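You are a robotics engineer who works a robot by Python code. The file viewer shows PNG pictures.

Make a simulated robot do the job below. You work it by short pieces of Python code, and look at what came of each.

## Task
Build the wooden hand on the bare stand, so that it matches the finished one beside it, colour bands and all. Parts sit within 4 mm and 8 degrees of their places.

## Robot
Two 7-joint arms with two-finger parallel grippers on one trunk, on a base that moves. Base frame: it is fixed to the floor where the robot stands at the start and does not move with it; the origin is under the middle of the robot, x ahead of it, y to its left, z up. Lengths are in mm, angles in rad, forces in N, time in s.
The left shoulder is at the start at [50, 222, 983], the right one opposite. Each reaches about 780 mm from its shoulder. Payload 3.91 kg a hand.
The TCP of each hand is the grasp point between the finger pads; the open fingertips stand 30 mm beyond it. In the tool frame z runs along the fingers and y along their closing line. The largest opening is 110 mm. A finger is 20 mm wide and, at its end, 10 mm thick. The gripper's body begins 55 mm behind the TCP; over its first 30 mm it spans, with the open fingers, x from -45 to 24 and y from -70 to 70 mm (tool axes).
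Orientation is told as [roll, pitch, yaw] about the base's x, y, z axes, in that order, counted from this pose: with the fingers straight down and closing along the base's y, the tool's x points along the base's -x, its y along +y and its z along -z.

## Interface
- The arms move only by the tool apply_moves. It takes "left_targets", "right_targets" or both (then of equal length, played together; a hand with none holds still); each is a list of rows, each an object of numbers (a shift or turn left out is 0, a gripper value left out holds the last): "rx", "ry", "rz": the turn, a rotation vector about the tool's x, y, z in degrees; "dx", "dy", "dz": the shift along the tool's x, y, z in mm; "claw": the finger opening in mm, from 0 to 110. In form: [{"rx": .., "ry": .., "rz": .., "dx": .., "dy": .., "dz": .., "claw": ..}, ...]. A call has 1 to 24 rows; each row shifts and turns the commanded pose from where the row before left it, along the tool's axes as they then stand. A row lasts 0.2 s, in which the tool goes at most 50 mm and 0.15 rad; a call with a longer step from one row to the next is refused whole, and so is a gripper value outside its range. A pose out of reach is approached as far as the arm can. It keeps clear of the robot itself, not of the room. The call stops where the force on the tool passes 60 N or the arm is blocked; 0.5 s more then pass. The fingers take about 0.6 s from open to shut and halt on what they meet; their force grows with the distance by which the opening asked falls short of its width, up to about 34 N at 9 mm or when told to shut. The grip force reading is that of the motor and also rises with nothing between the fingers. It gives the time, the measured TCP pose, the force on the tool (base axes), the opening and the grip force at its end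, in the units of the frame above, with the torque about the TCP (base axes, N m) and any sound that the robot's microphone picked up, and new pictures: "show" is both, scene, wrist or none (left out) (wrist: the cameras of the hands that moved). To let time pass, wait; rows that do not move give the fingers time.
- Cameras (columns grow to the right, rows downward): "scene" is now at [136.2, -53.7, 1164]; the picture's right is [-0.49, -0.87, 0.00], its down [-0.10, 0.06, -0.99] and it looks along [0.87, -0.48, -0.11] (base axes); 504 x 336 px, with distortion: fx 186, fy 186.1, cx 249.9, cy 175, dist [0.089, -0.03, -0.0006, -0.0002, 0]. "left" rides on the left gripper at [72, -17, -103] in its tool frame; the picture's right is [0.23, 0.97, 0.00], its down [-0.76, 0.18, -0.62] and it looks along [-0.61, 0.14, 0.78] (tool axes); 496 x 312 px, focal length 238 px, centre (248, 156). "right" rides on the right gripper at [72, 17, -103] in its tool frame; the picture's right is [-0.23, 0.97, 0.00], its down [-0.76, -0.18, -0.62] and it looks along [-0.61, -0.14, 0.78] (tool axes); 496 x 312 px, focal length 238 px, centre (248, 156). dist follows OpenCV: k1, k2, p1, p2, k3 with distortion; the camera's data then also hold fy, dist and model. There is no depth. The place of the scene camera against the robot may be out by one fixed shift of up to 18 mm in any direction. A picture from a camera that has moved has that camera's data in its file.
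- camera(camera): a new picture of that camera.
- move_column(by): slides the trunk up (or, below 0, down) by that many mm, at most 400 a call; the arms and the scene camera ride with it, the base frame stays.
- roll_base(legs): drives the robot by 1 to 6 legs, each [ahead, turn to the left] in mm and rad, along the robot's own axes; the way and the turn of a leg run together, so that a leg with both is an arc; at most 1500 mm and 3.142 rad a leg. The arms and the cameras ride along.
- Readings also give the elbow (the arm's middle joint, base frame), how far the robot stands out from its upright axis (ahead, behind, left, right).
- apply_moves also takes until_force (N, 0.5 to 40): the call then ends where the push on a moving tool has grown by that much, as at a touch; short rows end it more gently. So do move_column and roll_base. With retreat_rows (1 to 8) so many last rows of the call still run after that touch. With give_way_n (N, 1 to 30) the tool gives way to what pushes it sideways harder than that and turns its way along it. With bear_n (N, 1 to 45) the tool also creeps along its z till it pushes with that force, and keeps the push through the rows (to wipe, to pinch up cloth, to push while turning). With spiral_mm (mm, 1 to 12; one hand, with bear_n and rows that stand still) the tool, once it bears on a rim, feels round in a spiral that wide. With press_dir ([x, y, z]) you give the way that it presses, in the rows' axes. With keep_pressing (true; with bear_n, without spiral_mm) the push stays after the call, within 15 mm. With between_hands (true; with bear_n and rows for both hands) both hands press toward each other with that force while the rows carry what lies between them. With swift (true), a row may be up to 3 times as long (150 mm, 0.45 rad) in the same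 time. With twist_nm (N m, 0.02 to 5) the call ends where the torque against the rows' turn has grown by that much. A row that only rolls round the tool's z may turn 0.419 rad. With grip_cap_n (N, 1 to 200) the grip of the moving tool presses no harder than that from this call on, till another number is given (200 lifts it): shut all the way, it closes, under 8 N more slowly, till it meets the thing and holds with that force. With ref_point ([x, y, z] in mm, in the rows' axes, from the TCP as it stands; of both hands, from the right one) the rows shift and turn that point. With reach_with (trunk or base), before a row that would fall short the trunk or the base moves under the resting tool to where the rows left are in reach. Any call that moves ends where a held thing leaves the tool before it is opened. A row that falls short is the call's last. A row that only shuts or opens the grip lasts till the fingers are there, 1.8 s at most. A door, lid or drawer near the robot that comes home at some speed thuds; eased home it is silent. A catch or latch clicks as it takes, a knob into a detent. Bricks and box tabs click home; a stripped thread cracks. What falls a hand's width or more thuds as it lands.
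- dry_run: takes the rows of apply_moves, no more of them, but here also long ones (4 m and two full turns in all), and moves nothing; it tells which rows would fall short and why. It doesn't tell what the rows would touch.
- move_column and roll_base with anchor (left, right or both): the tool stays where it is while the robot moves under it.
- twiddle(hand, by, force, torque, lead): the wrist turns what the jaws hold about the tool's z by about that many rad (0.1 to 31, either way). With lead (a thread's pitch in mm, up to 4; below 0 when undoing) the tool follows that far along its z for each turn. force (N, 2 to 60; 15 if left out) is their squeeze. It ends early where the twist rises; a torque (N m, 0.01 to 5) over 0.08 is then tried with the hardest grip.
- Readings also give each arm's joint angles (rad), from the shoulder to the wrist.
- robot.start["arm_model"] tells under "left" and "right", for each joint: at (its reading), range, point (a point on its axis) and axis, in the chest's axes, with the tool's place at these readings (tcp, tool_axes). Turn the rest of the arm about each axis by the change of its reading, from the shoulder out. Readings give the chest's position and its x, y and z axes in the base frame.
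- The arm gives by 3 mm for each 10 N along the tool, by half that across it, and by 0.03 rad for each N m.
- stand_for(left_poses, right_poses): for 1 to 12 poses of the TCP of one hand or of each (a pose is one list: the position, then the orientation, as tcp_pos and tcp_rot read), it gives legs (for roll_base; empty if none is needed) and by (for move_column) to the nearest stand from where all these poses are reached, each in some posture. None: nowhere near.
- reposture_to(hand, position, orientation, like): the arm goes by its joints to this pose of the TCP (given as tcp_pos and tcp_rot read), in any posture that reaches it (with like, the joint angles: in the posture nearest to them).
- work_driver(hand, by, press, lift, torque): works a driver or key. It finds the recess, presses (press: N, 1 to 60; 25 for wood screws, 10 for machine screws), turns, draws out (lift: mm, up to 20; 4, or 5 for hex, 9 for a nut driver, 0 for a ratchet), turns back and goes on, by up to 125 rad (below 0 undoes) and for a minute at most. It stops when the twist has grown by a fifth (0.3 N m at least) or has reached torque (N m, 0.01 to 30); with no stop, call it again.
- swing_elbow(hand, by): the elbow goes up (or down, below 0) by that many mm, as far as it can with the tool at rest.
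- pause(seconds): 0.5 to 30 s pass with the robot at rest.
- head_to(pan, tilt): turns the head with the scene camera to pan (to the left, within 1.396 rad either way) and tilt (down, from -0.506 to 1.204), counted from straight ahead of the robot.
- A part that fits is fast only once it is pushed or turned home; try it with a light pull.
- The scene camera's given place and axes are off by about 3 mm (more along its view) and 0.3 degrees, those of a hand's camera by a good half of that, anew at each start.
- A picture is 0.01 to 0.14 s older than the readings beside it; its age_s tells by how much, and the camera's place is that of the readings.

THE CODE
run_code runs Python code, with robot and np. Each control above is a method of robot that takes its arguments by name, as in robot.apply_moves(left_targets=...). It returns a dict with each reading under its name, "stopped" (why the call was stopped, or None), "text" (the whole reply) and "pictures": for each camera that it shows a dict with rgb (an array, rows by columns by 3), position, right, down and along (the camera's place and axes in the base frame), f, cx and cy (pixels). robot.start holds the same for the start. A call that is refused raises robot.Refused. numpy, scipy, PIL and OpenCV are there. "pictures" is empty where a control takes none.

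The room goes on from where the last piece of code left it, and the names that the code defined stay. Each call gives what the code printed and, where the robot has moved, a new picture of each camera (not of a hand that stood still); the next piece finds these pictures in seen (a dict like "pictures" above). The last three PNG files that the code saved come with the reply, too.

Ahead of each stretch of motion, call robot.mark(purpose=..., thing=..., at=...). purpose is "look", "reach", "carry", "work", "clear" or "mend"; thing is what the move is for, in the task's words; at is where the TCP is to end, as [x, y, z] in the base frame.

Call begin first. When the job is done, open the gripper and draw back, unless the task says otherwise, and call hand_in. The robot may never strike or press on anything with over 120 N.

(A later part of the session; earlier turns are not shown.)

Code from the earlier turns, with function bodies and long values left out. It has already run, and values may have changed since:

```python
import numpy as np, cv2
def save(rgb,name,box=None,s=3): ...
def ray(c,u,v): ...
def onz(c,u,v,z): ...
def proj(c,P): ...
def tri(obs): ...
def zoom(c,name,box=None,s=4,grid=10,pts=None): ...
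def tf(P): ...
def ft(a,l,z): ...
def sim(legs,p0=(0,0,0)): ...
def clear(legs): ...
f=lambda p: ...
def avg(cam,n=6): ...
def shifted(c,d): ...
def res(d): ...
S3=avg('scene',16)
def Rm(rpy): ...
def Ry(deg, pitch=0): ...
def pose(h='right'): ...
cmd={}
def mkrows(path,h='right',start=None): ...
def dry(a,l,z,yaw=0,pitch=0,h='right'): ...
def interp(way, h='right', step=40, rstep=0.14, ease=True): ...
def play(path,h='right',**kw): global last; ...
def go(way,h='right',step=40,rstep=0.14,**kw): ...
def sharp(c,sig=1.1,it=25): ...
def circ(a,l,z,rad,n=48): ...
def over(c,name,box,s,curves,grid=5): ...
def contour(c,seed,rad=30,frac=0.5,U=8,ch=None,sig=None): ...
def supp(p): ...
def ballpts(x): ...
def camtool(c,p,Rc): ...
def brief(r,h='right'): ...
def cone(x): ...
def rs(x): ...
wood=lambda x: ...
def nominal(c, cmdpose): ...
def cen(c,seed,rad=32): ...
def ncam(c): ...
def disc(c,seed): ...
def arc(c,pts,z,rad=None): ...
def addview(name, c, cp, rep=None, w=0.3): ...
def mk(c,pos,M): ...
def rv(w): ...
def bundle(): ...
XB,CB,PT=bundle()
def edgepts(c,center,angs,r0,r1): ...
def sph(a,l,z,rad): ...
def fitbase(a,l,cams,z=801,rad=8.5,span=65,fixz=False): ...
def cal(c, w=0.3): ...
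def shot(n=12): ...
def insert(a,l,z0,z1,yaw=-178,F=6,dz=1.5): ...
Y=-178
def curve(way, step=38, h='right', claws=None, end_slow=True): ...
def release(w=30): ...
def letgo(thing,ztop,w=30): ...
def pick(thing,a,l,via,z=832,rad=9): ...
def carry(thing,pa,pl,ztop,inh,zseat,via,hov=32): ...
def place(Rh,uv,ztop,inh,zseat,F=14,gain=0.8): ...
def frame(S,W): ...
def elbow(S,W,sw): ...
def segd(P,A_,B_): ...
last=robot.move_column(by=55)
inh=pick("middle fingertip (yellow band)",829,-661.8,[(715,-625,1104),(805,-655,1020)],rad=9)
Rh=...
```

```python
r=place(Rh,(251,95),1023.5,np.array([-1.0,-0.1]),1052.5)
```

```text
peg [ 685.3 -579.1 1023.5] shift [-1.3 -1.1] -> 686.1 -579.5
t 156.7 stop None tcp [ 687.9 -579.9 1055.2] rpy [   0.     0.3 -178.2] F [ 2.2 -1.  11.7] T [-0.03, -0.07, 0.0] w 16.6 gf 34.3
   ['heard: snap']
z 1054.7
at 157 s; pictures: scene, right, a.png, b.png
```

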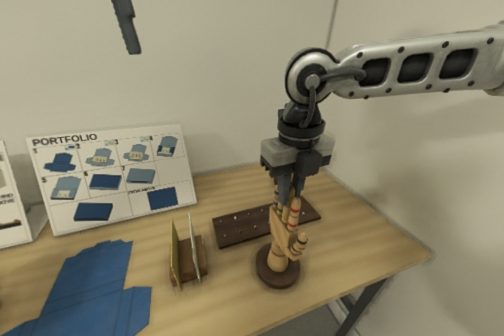

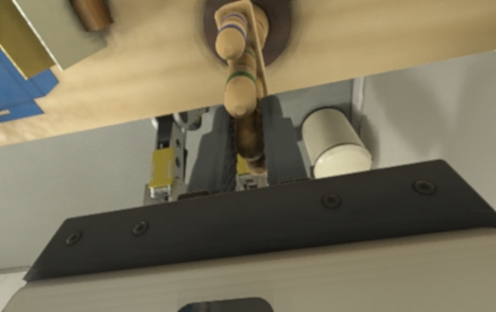

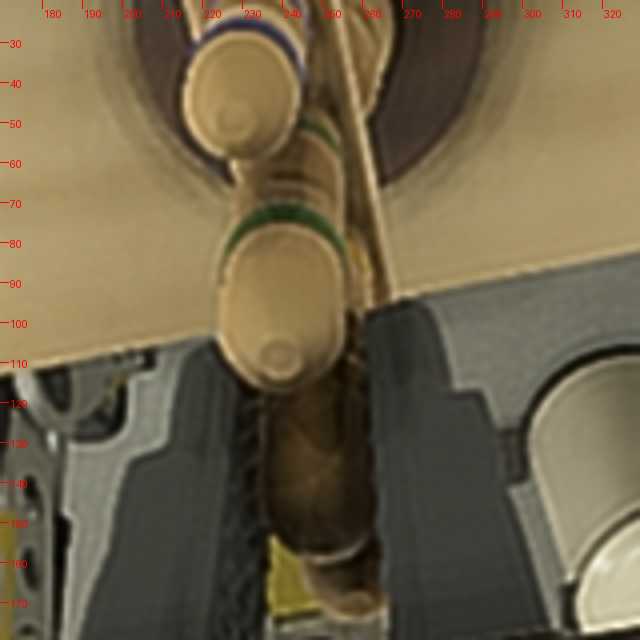

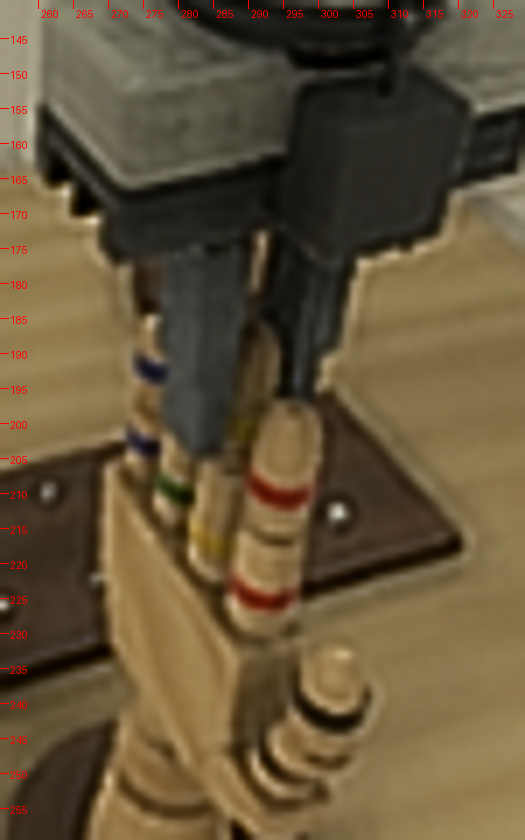

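```python
print(dry(700,-680,1230,Y))
c=tf(cmd['right'][0])
robot.mark(purpose="clear",thing="wooden hand",at=ft(700,-680,1230).tolist())
r=play([(ft(c[0],c[1],z),Ry(Y),32) for z in (c[2]+1,c[2]+4,c[2]+16,c[2]+42,1118)])
Rf=shot(12)
r=play(curve([(688,-600,1170,Y,70),(700,-680,1230,Y,110)]))
print(tf(last['right_elbow']))
Sf=avg('scene',24);Rf2=shot(12)
zoom(sharp(Sf,0.9,20),'a.png',(245,115,330,290),7,10)
zoom(sharp(Rf),'b.png',(205,20,305,190),6,10)
zoom(sharp(Rf2),'c.png',None,2.5,20)
```

```text
every row is in reach
t 158.2 stop None tcp [ 684.7 -579.6 1117.4] rpy [  -0.2   -0.2 -178.2] F [0.6 0.1 0.4] T [-0.02, 0.02, 0.01] w 31.6 gf 0.1
t 160.2 stop None tcp [ 699.8 -680.1 1229.7] rpy [  -0.2    0.  -178.1] F [0.1 0.2 0.4] T [0.02, -0.01, -0.02] w 107.6 gf 0.1
[ 485.3 -835.7 1306.2]
at 160 s; pictures: scene, right, a.png, b.png, c.png
```

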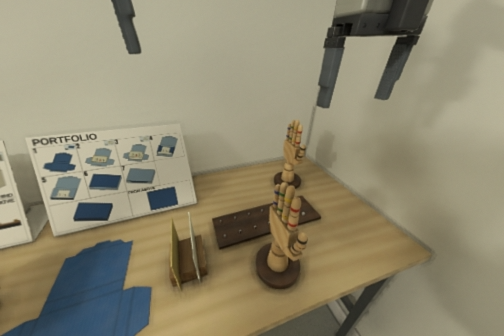

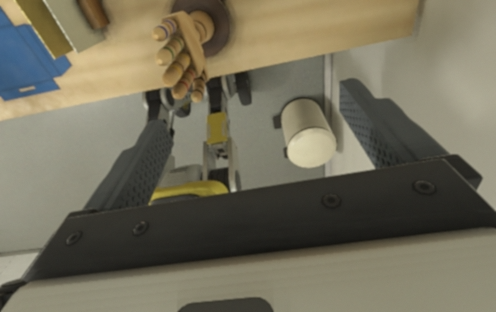

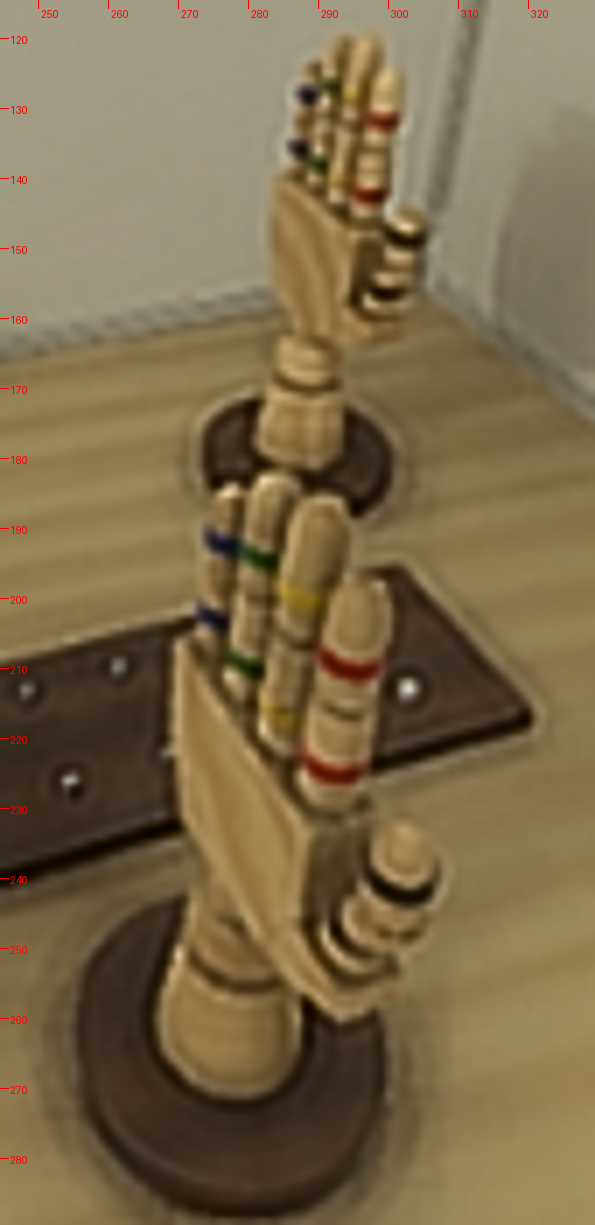

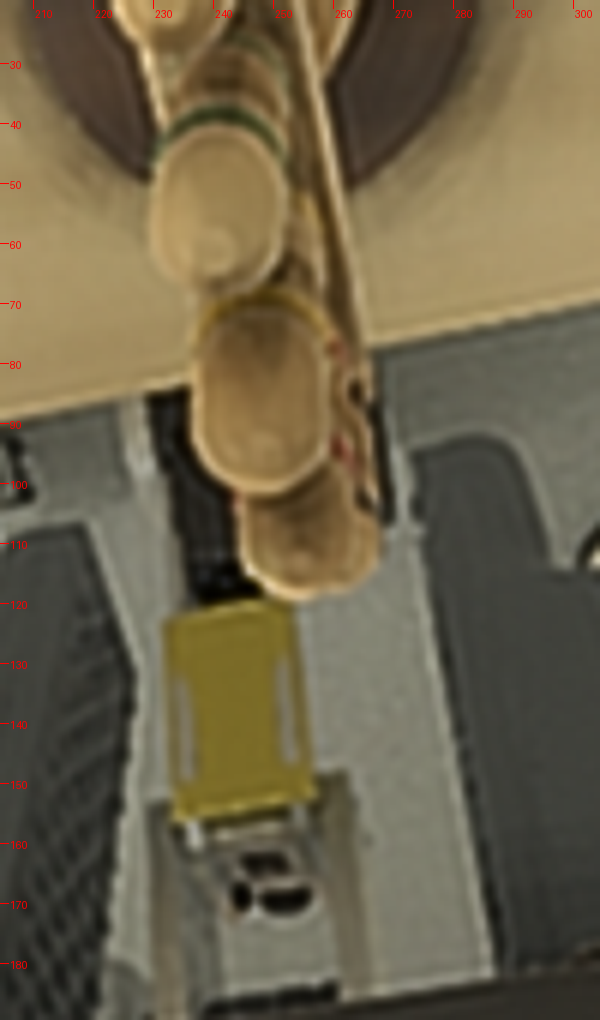

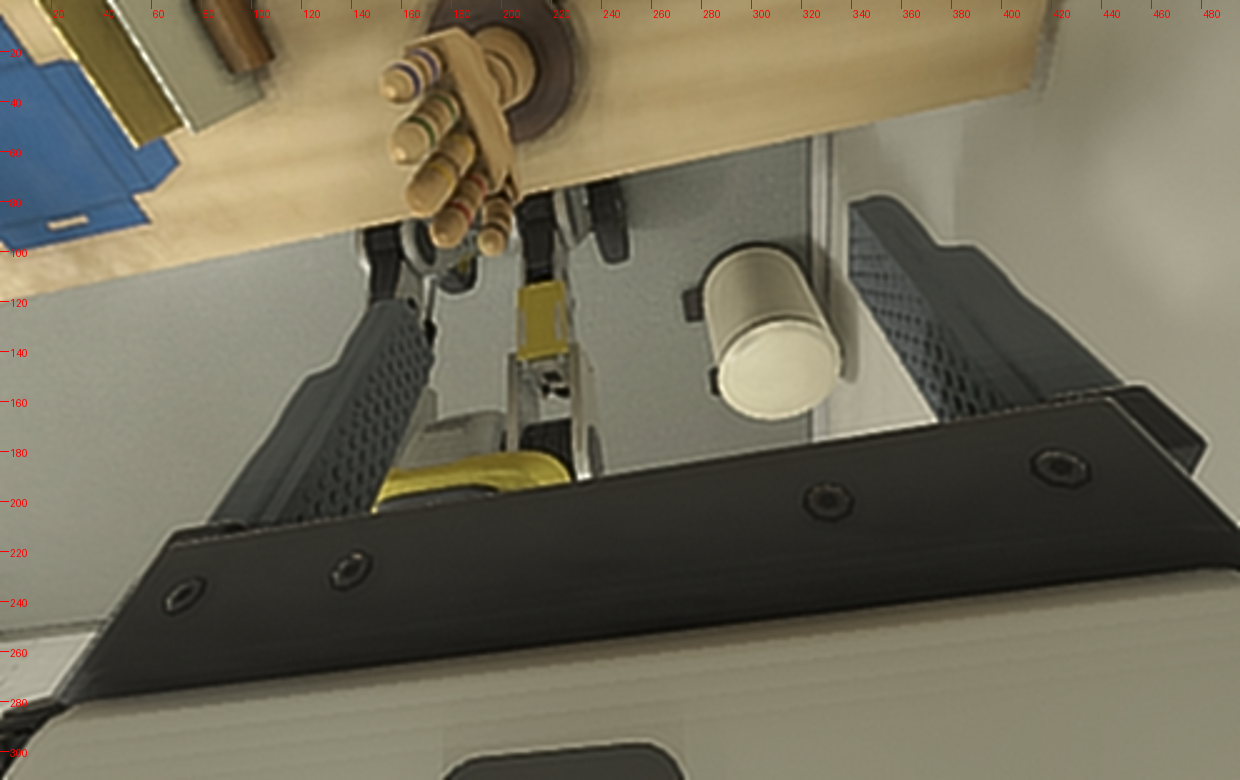

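```python
Sfc=dict(CB['S'],rgb=Sf['rgb'],position=CB['S']['position']+(np.array(Sf['position'])-np.array(S3['position'])))
print(tf(np.array(Sf['position'])-np.array(S3['position'])))
zoom(sharp(Rf2),'a.png',(140,5,230,110),10,5)
tipobs=dict(blue=[(Rf2,157.5,34.5),(Sfc,277.3,184.7)],green=[(Rf2,160.3,60.5),(Sfc,283.5,183.7)],yellow=[(Rf2,166.5,81),(Sfc,290.3,187)],red=[(Rf2,177,94.5),(Sfc,296.3,198.7)],thumb=[(Rf2,196,96.5),(Sfc,302.5,235)])
T={}
for k,o in tipobs.items():
    P,e=tri(o);T[k]=tf(P);print(k,T[k],e)
Q=np.array(list(T.values())); print('heading',np.degrees(np.arctan(np.polyfit(Q[:,0],Q[:,1],1)[0])).round(1))
P,e=tri([(CB['R2'],208,137.3),(CB['L'],35,104),(CB['S'],288.3,167),(Sfc,287.3,177.7)]);M0=tf(P);print('model axis',M0,e)
for k,o in dict(thumb=[(CB['S'],305.3,130.8),(CB['R2'],182.5,164.7),(Sfc,302.5,145.3)],c1=[(CB['S'],297.3,133.3),(CB['R2'],195,167.5)],c2=[(CB['S'],285.7,126),(CB['R2'],209,194)]).items():
    P,e=tri(o);print(k,tf(P),e)
d=np.array([1028.5-697.4,-790.5+577.8,0])
pts=[ft(*(q+d))[None] for q in Q]+[circ(1028.5,-790.5,805.5,27.8),circ(1028.5,-790.5,866,19.5)]
over(sharp(Sfc,.9,20),'b.png',(270,114,312,190),14,pts)
over(sharp(CB['R2']),'c.png',(170,105,240,205),10,pts)
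```

```text
[-0.  -0.1 55.4]
blue [ 731.1 -577.5 1032.1] [array([-1.3, -0.5]), array([0.6, 0.2])]
green [ 707.5 -577.2 1052. ] [array([-0.7, -0.3]), array([0.4, 0.1])]
yellow [ 685.6 -578.3 1059.8] [array([-0.1, -0.1]), array([0.1, 0. ])]
red [ 663.2 -579.6 1048.9] [array([-0.3, -0.1]), array([0.2, 0.1])]
thumb [ 630.4 -582.3  986.3] [array([-0.3, -0.1]), array([0.2, 0.1])]
heading 2.9
model axis [1027.6 -790.4  804.4] [array([ 0., -0.]), array([0.1, 0.1]), array([ 0.3, -0. ]), array([-0.2,  0. ])]
thumb [ 963.4 -793.9  986.2] [array([ 0.1, -0.2]), array([0.3, 0.2]), array([0.1, 0.3])]
c1 [ 988.9 -781.8  968.6] [array([0.1, 0. ]), array([0.2, 0.1])]
c2 [1069.4 -779.   968.4] [array([0.1, 0. ]), array([0.1, 0.1])]
at 160 s; pictures: a.png, b.png, c.png
```

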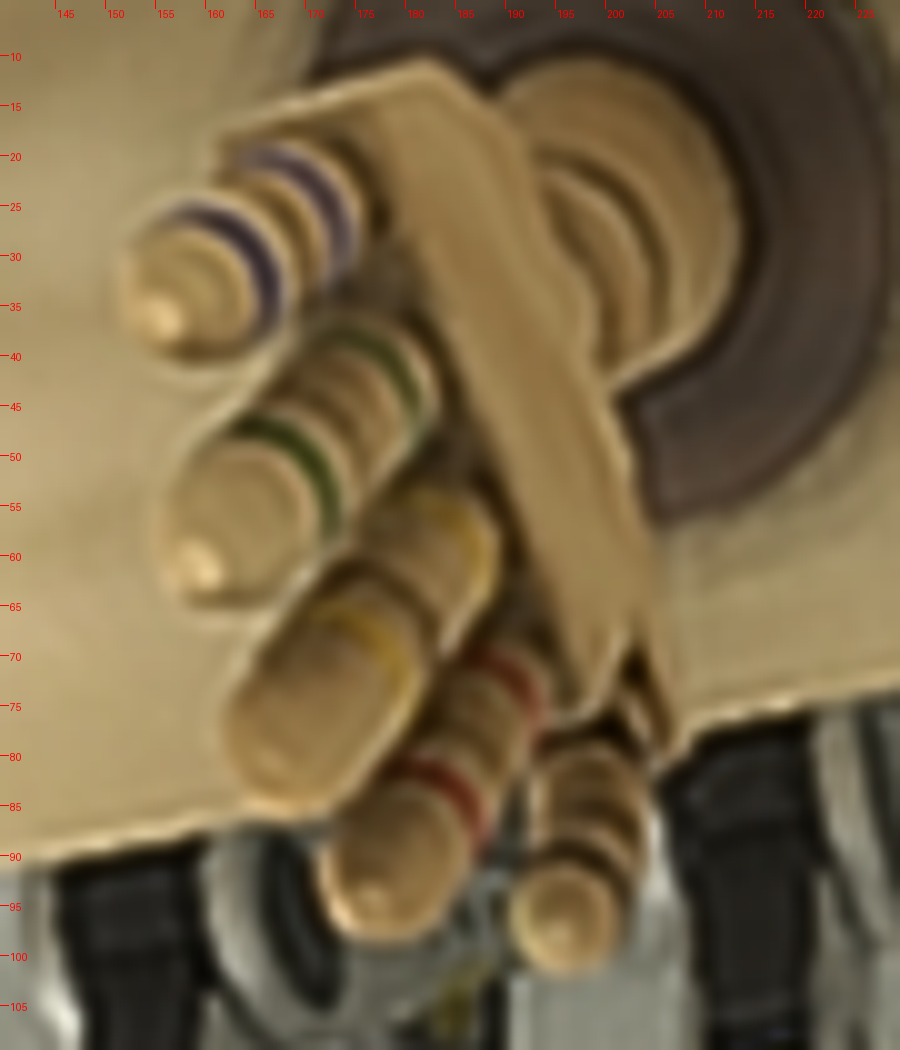

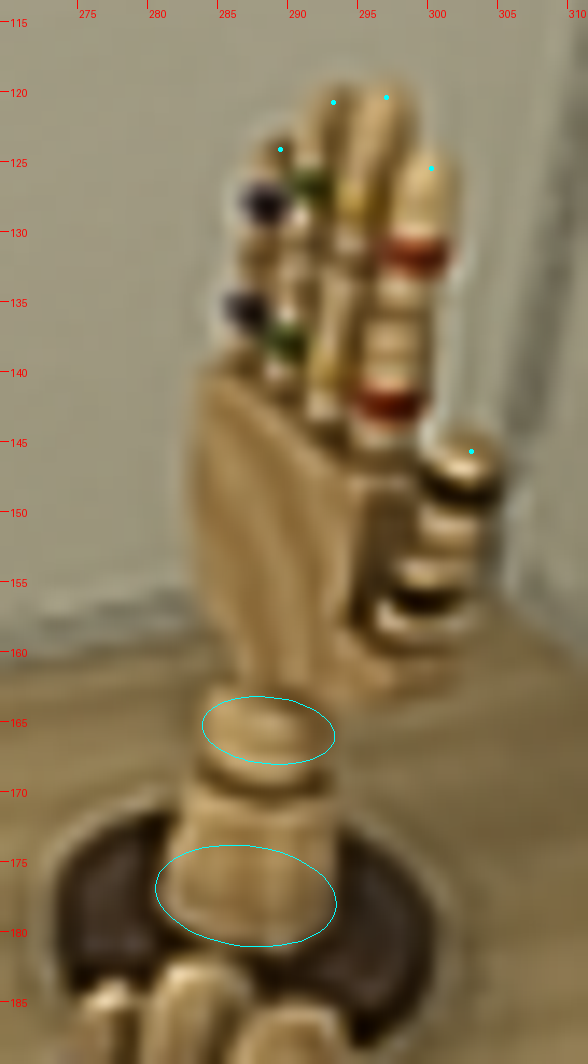

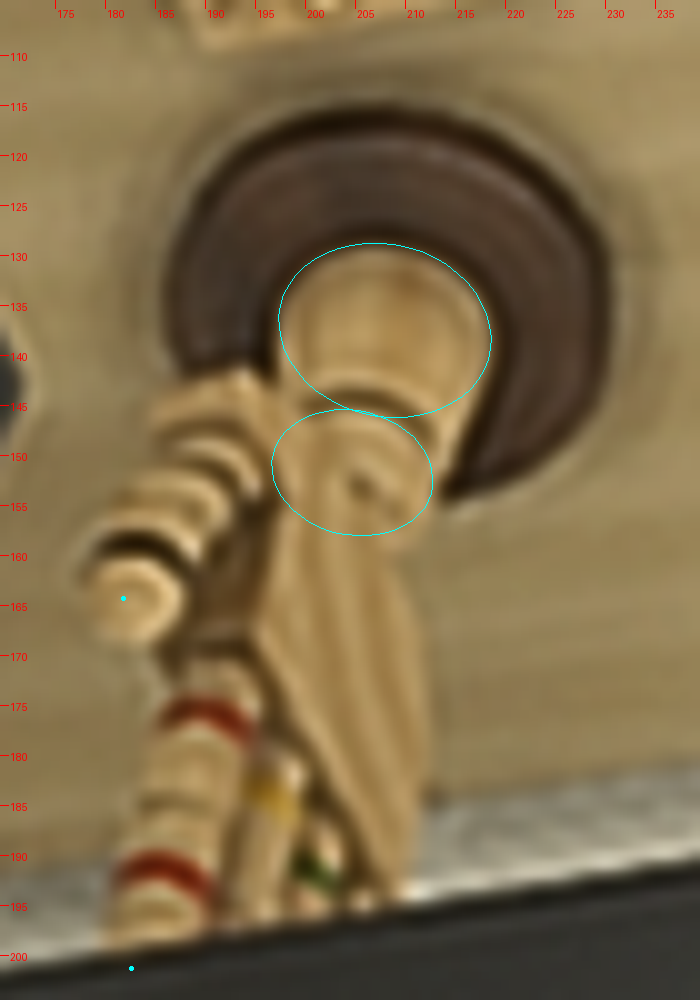

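Request:
hand_in()

```text
Handed in.
```

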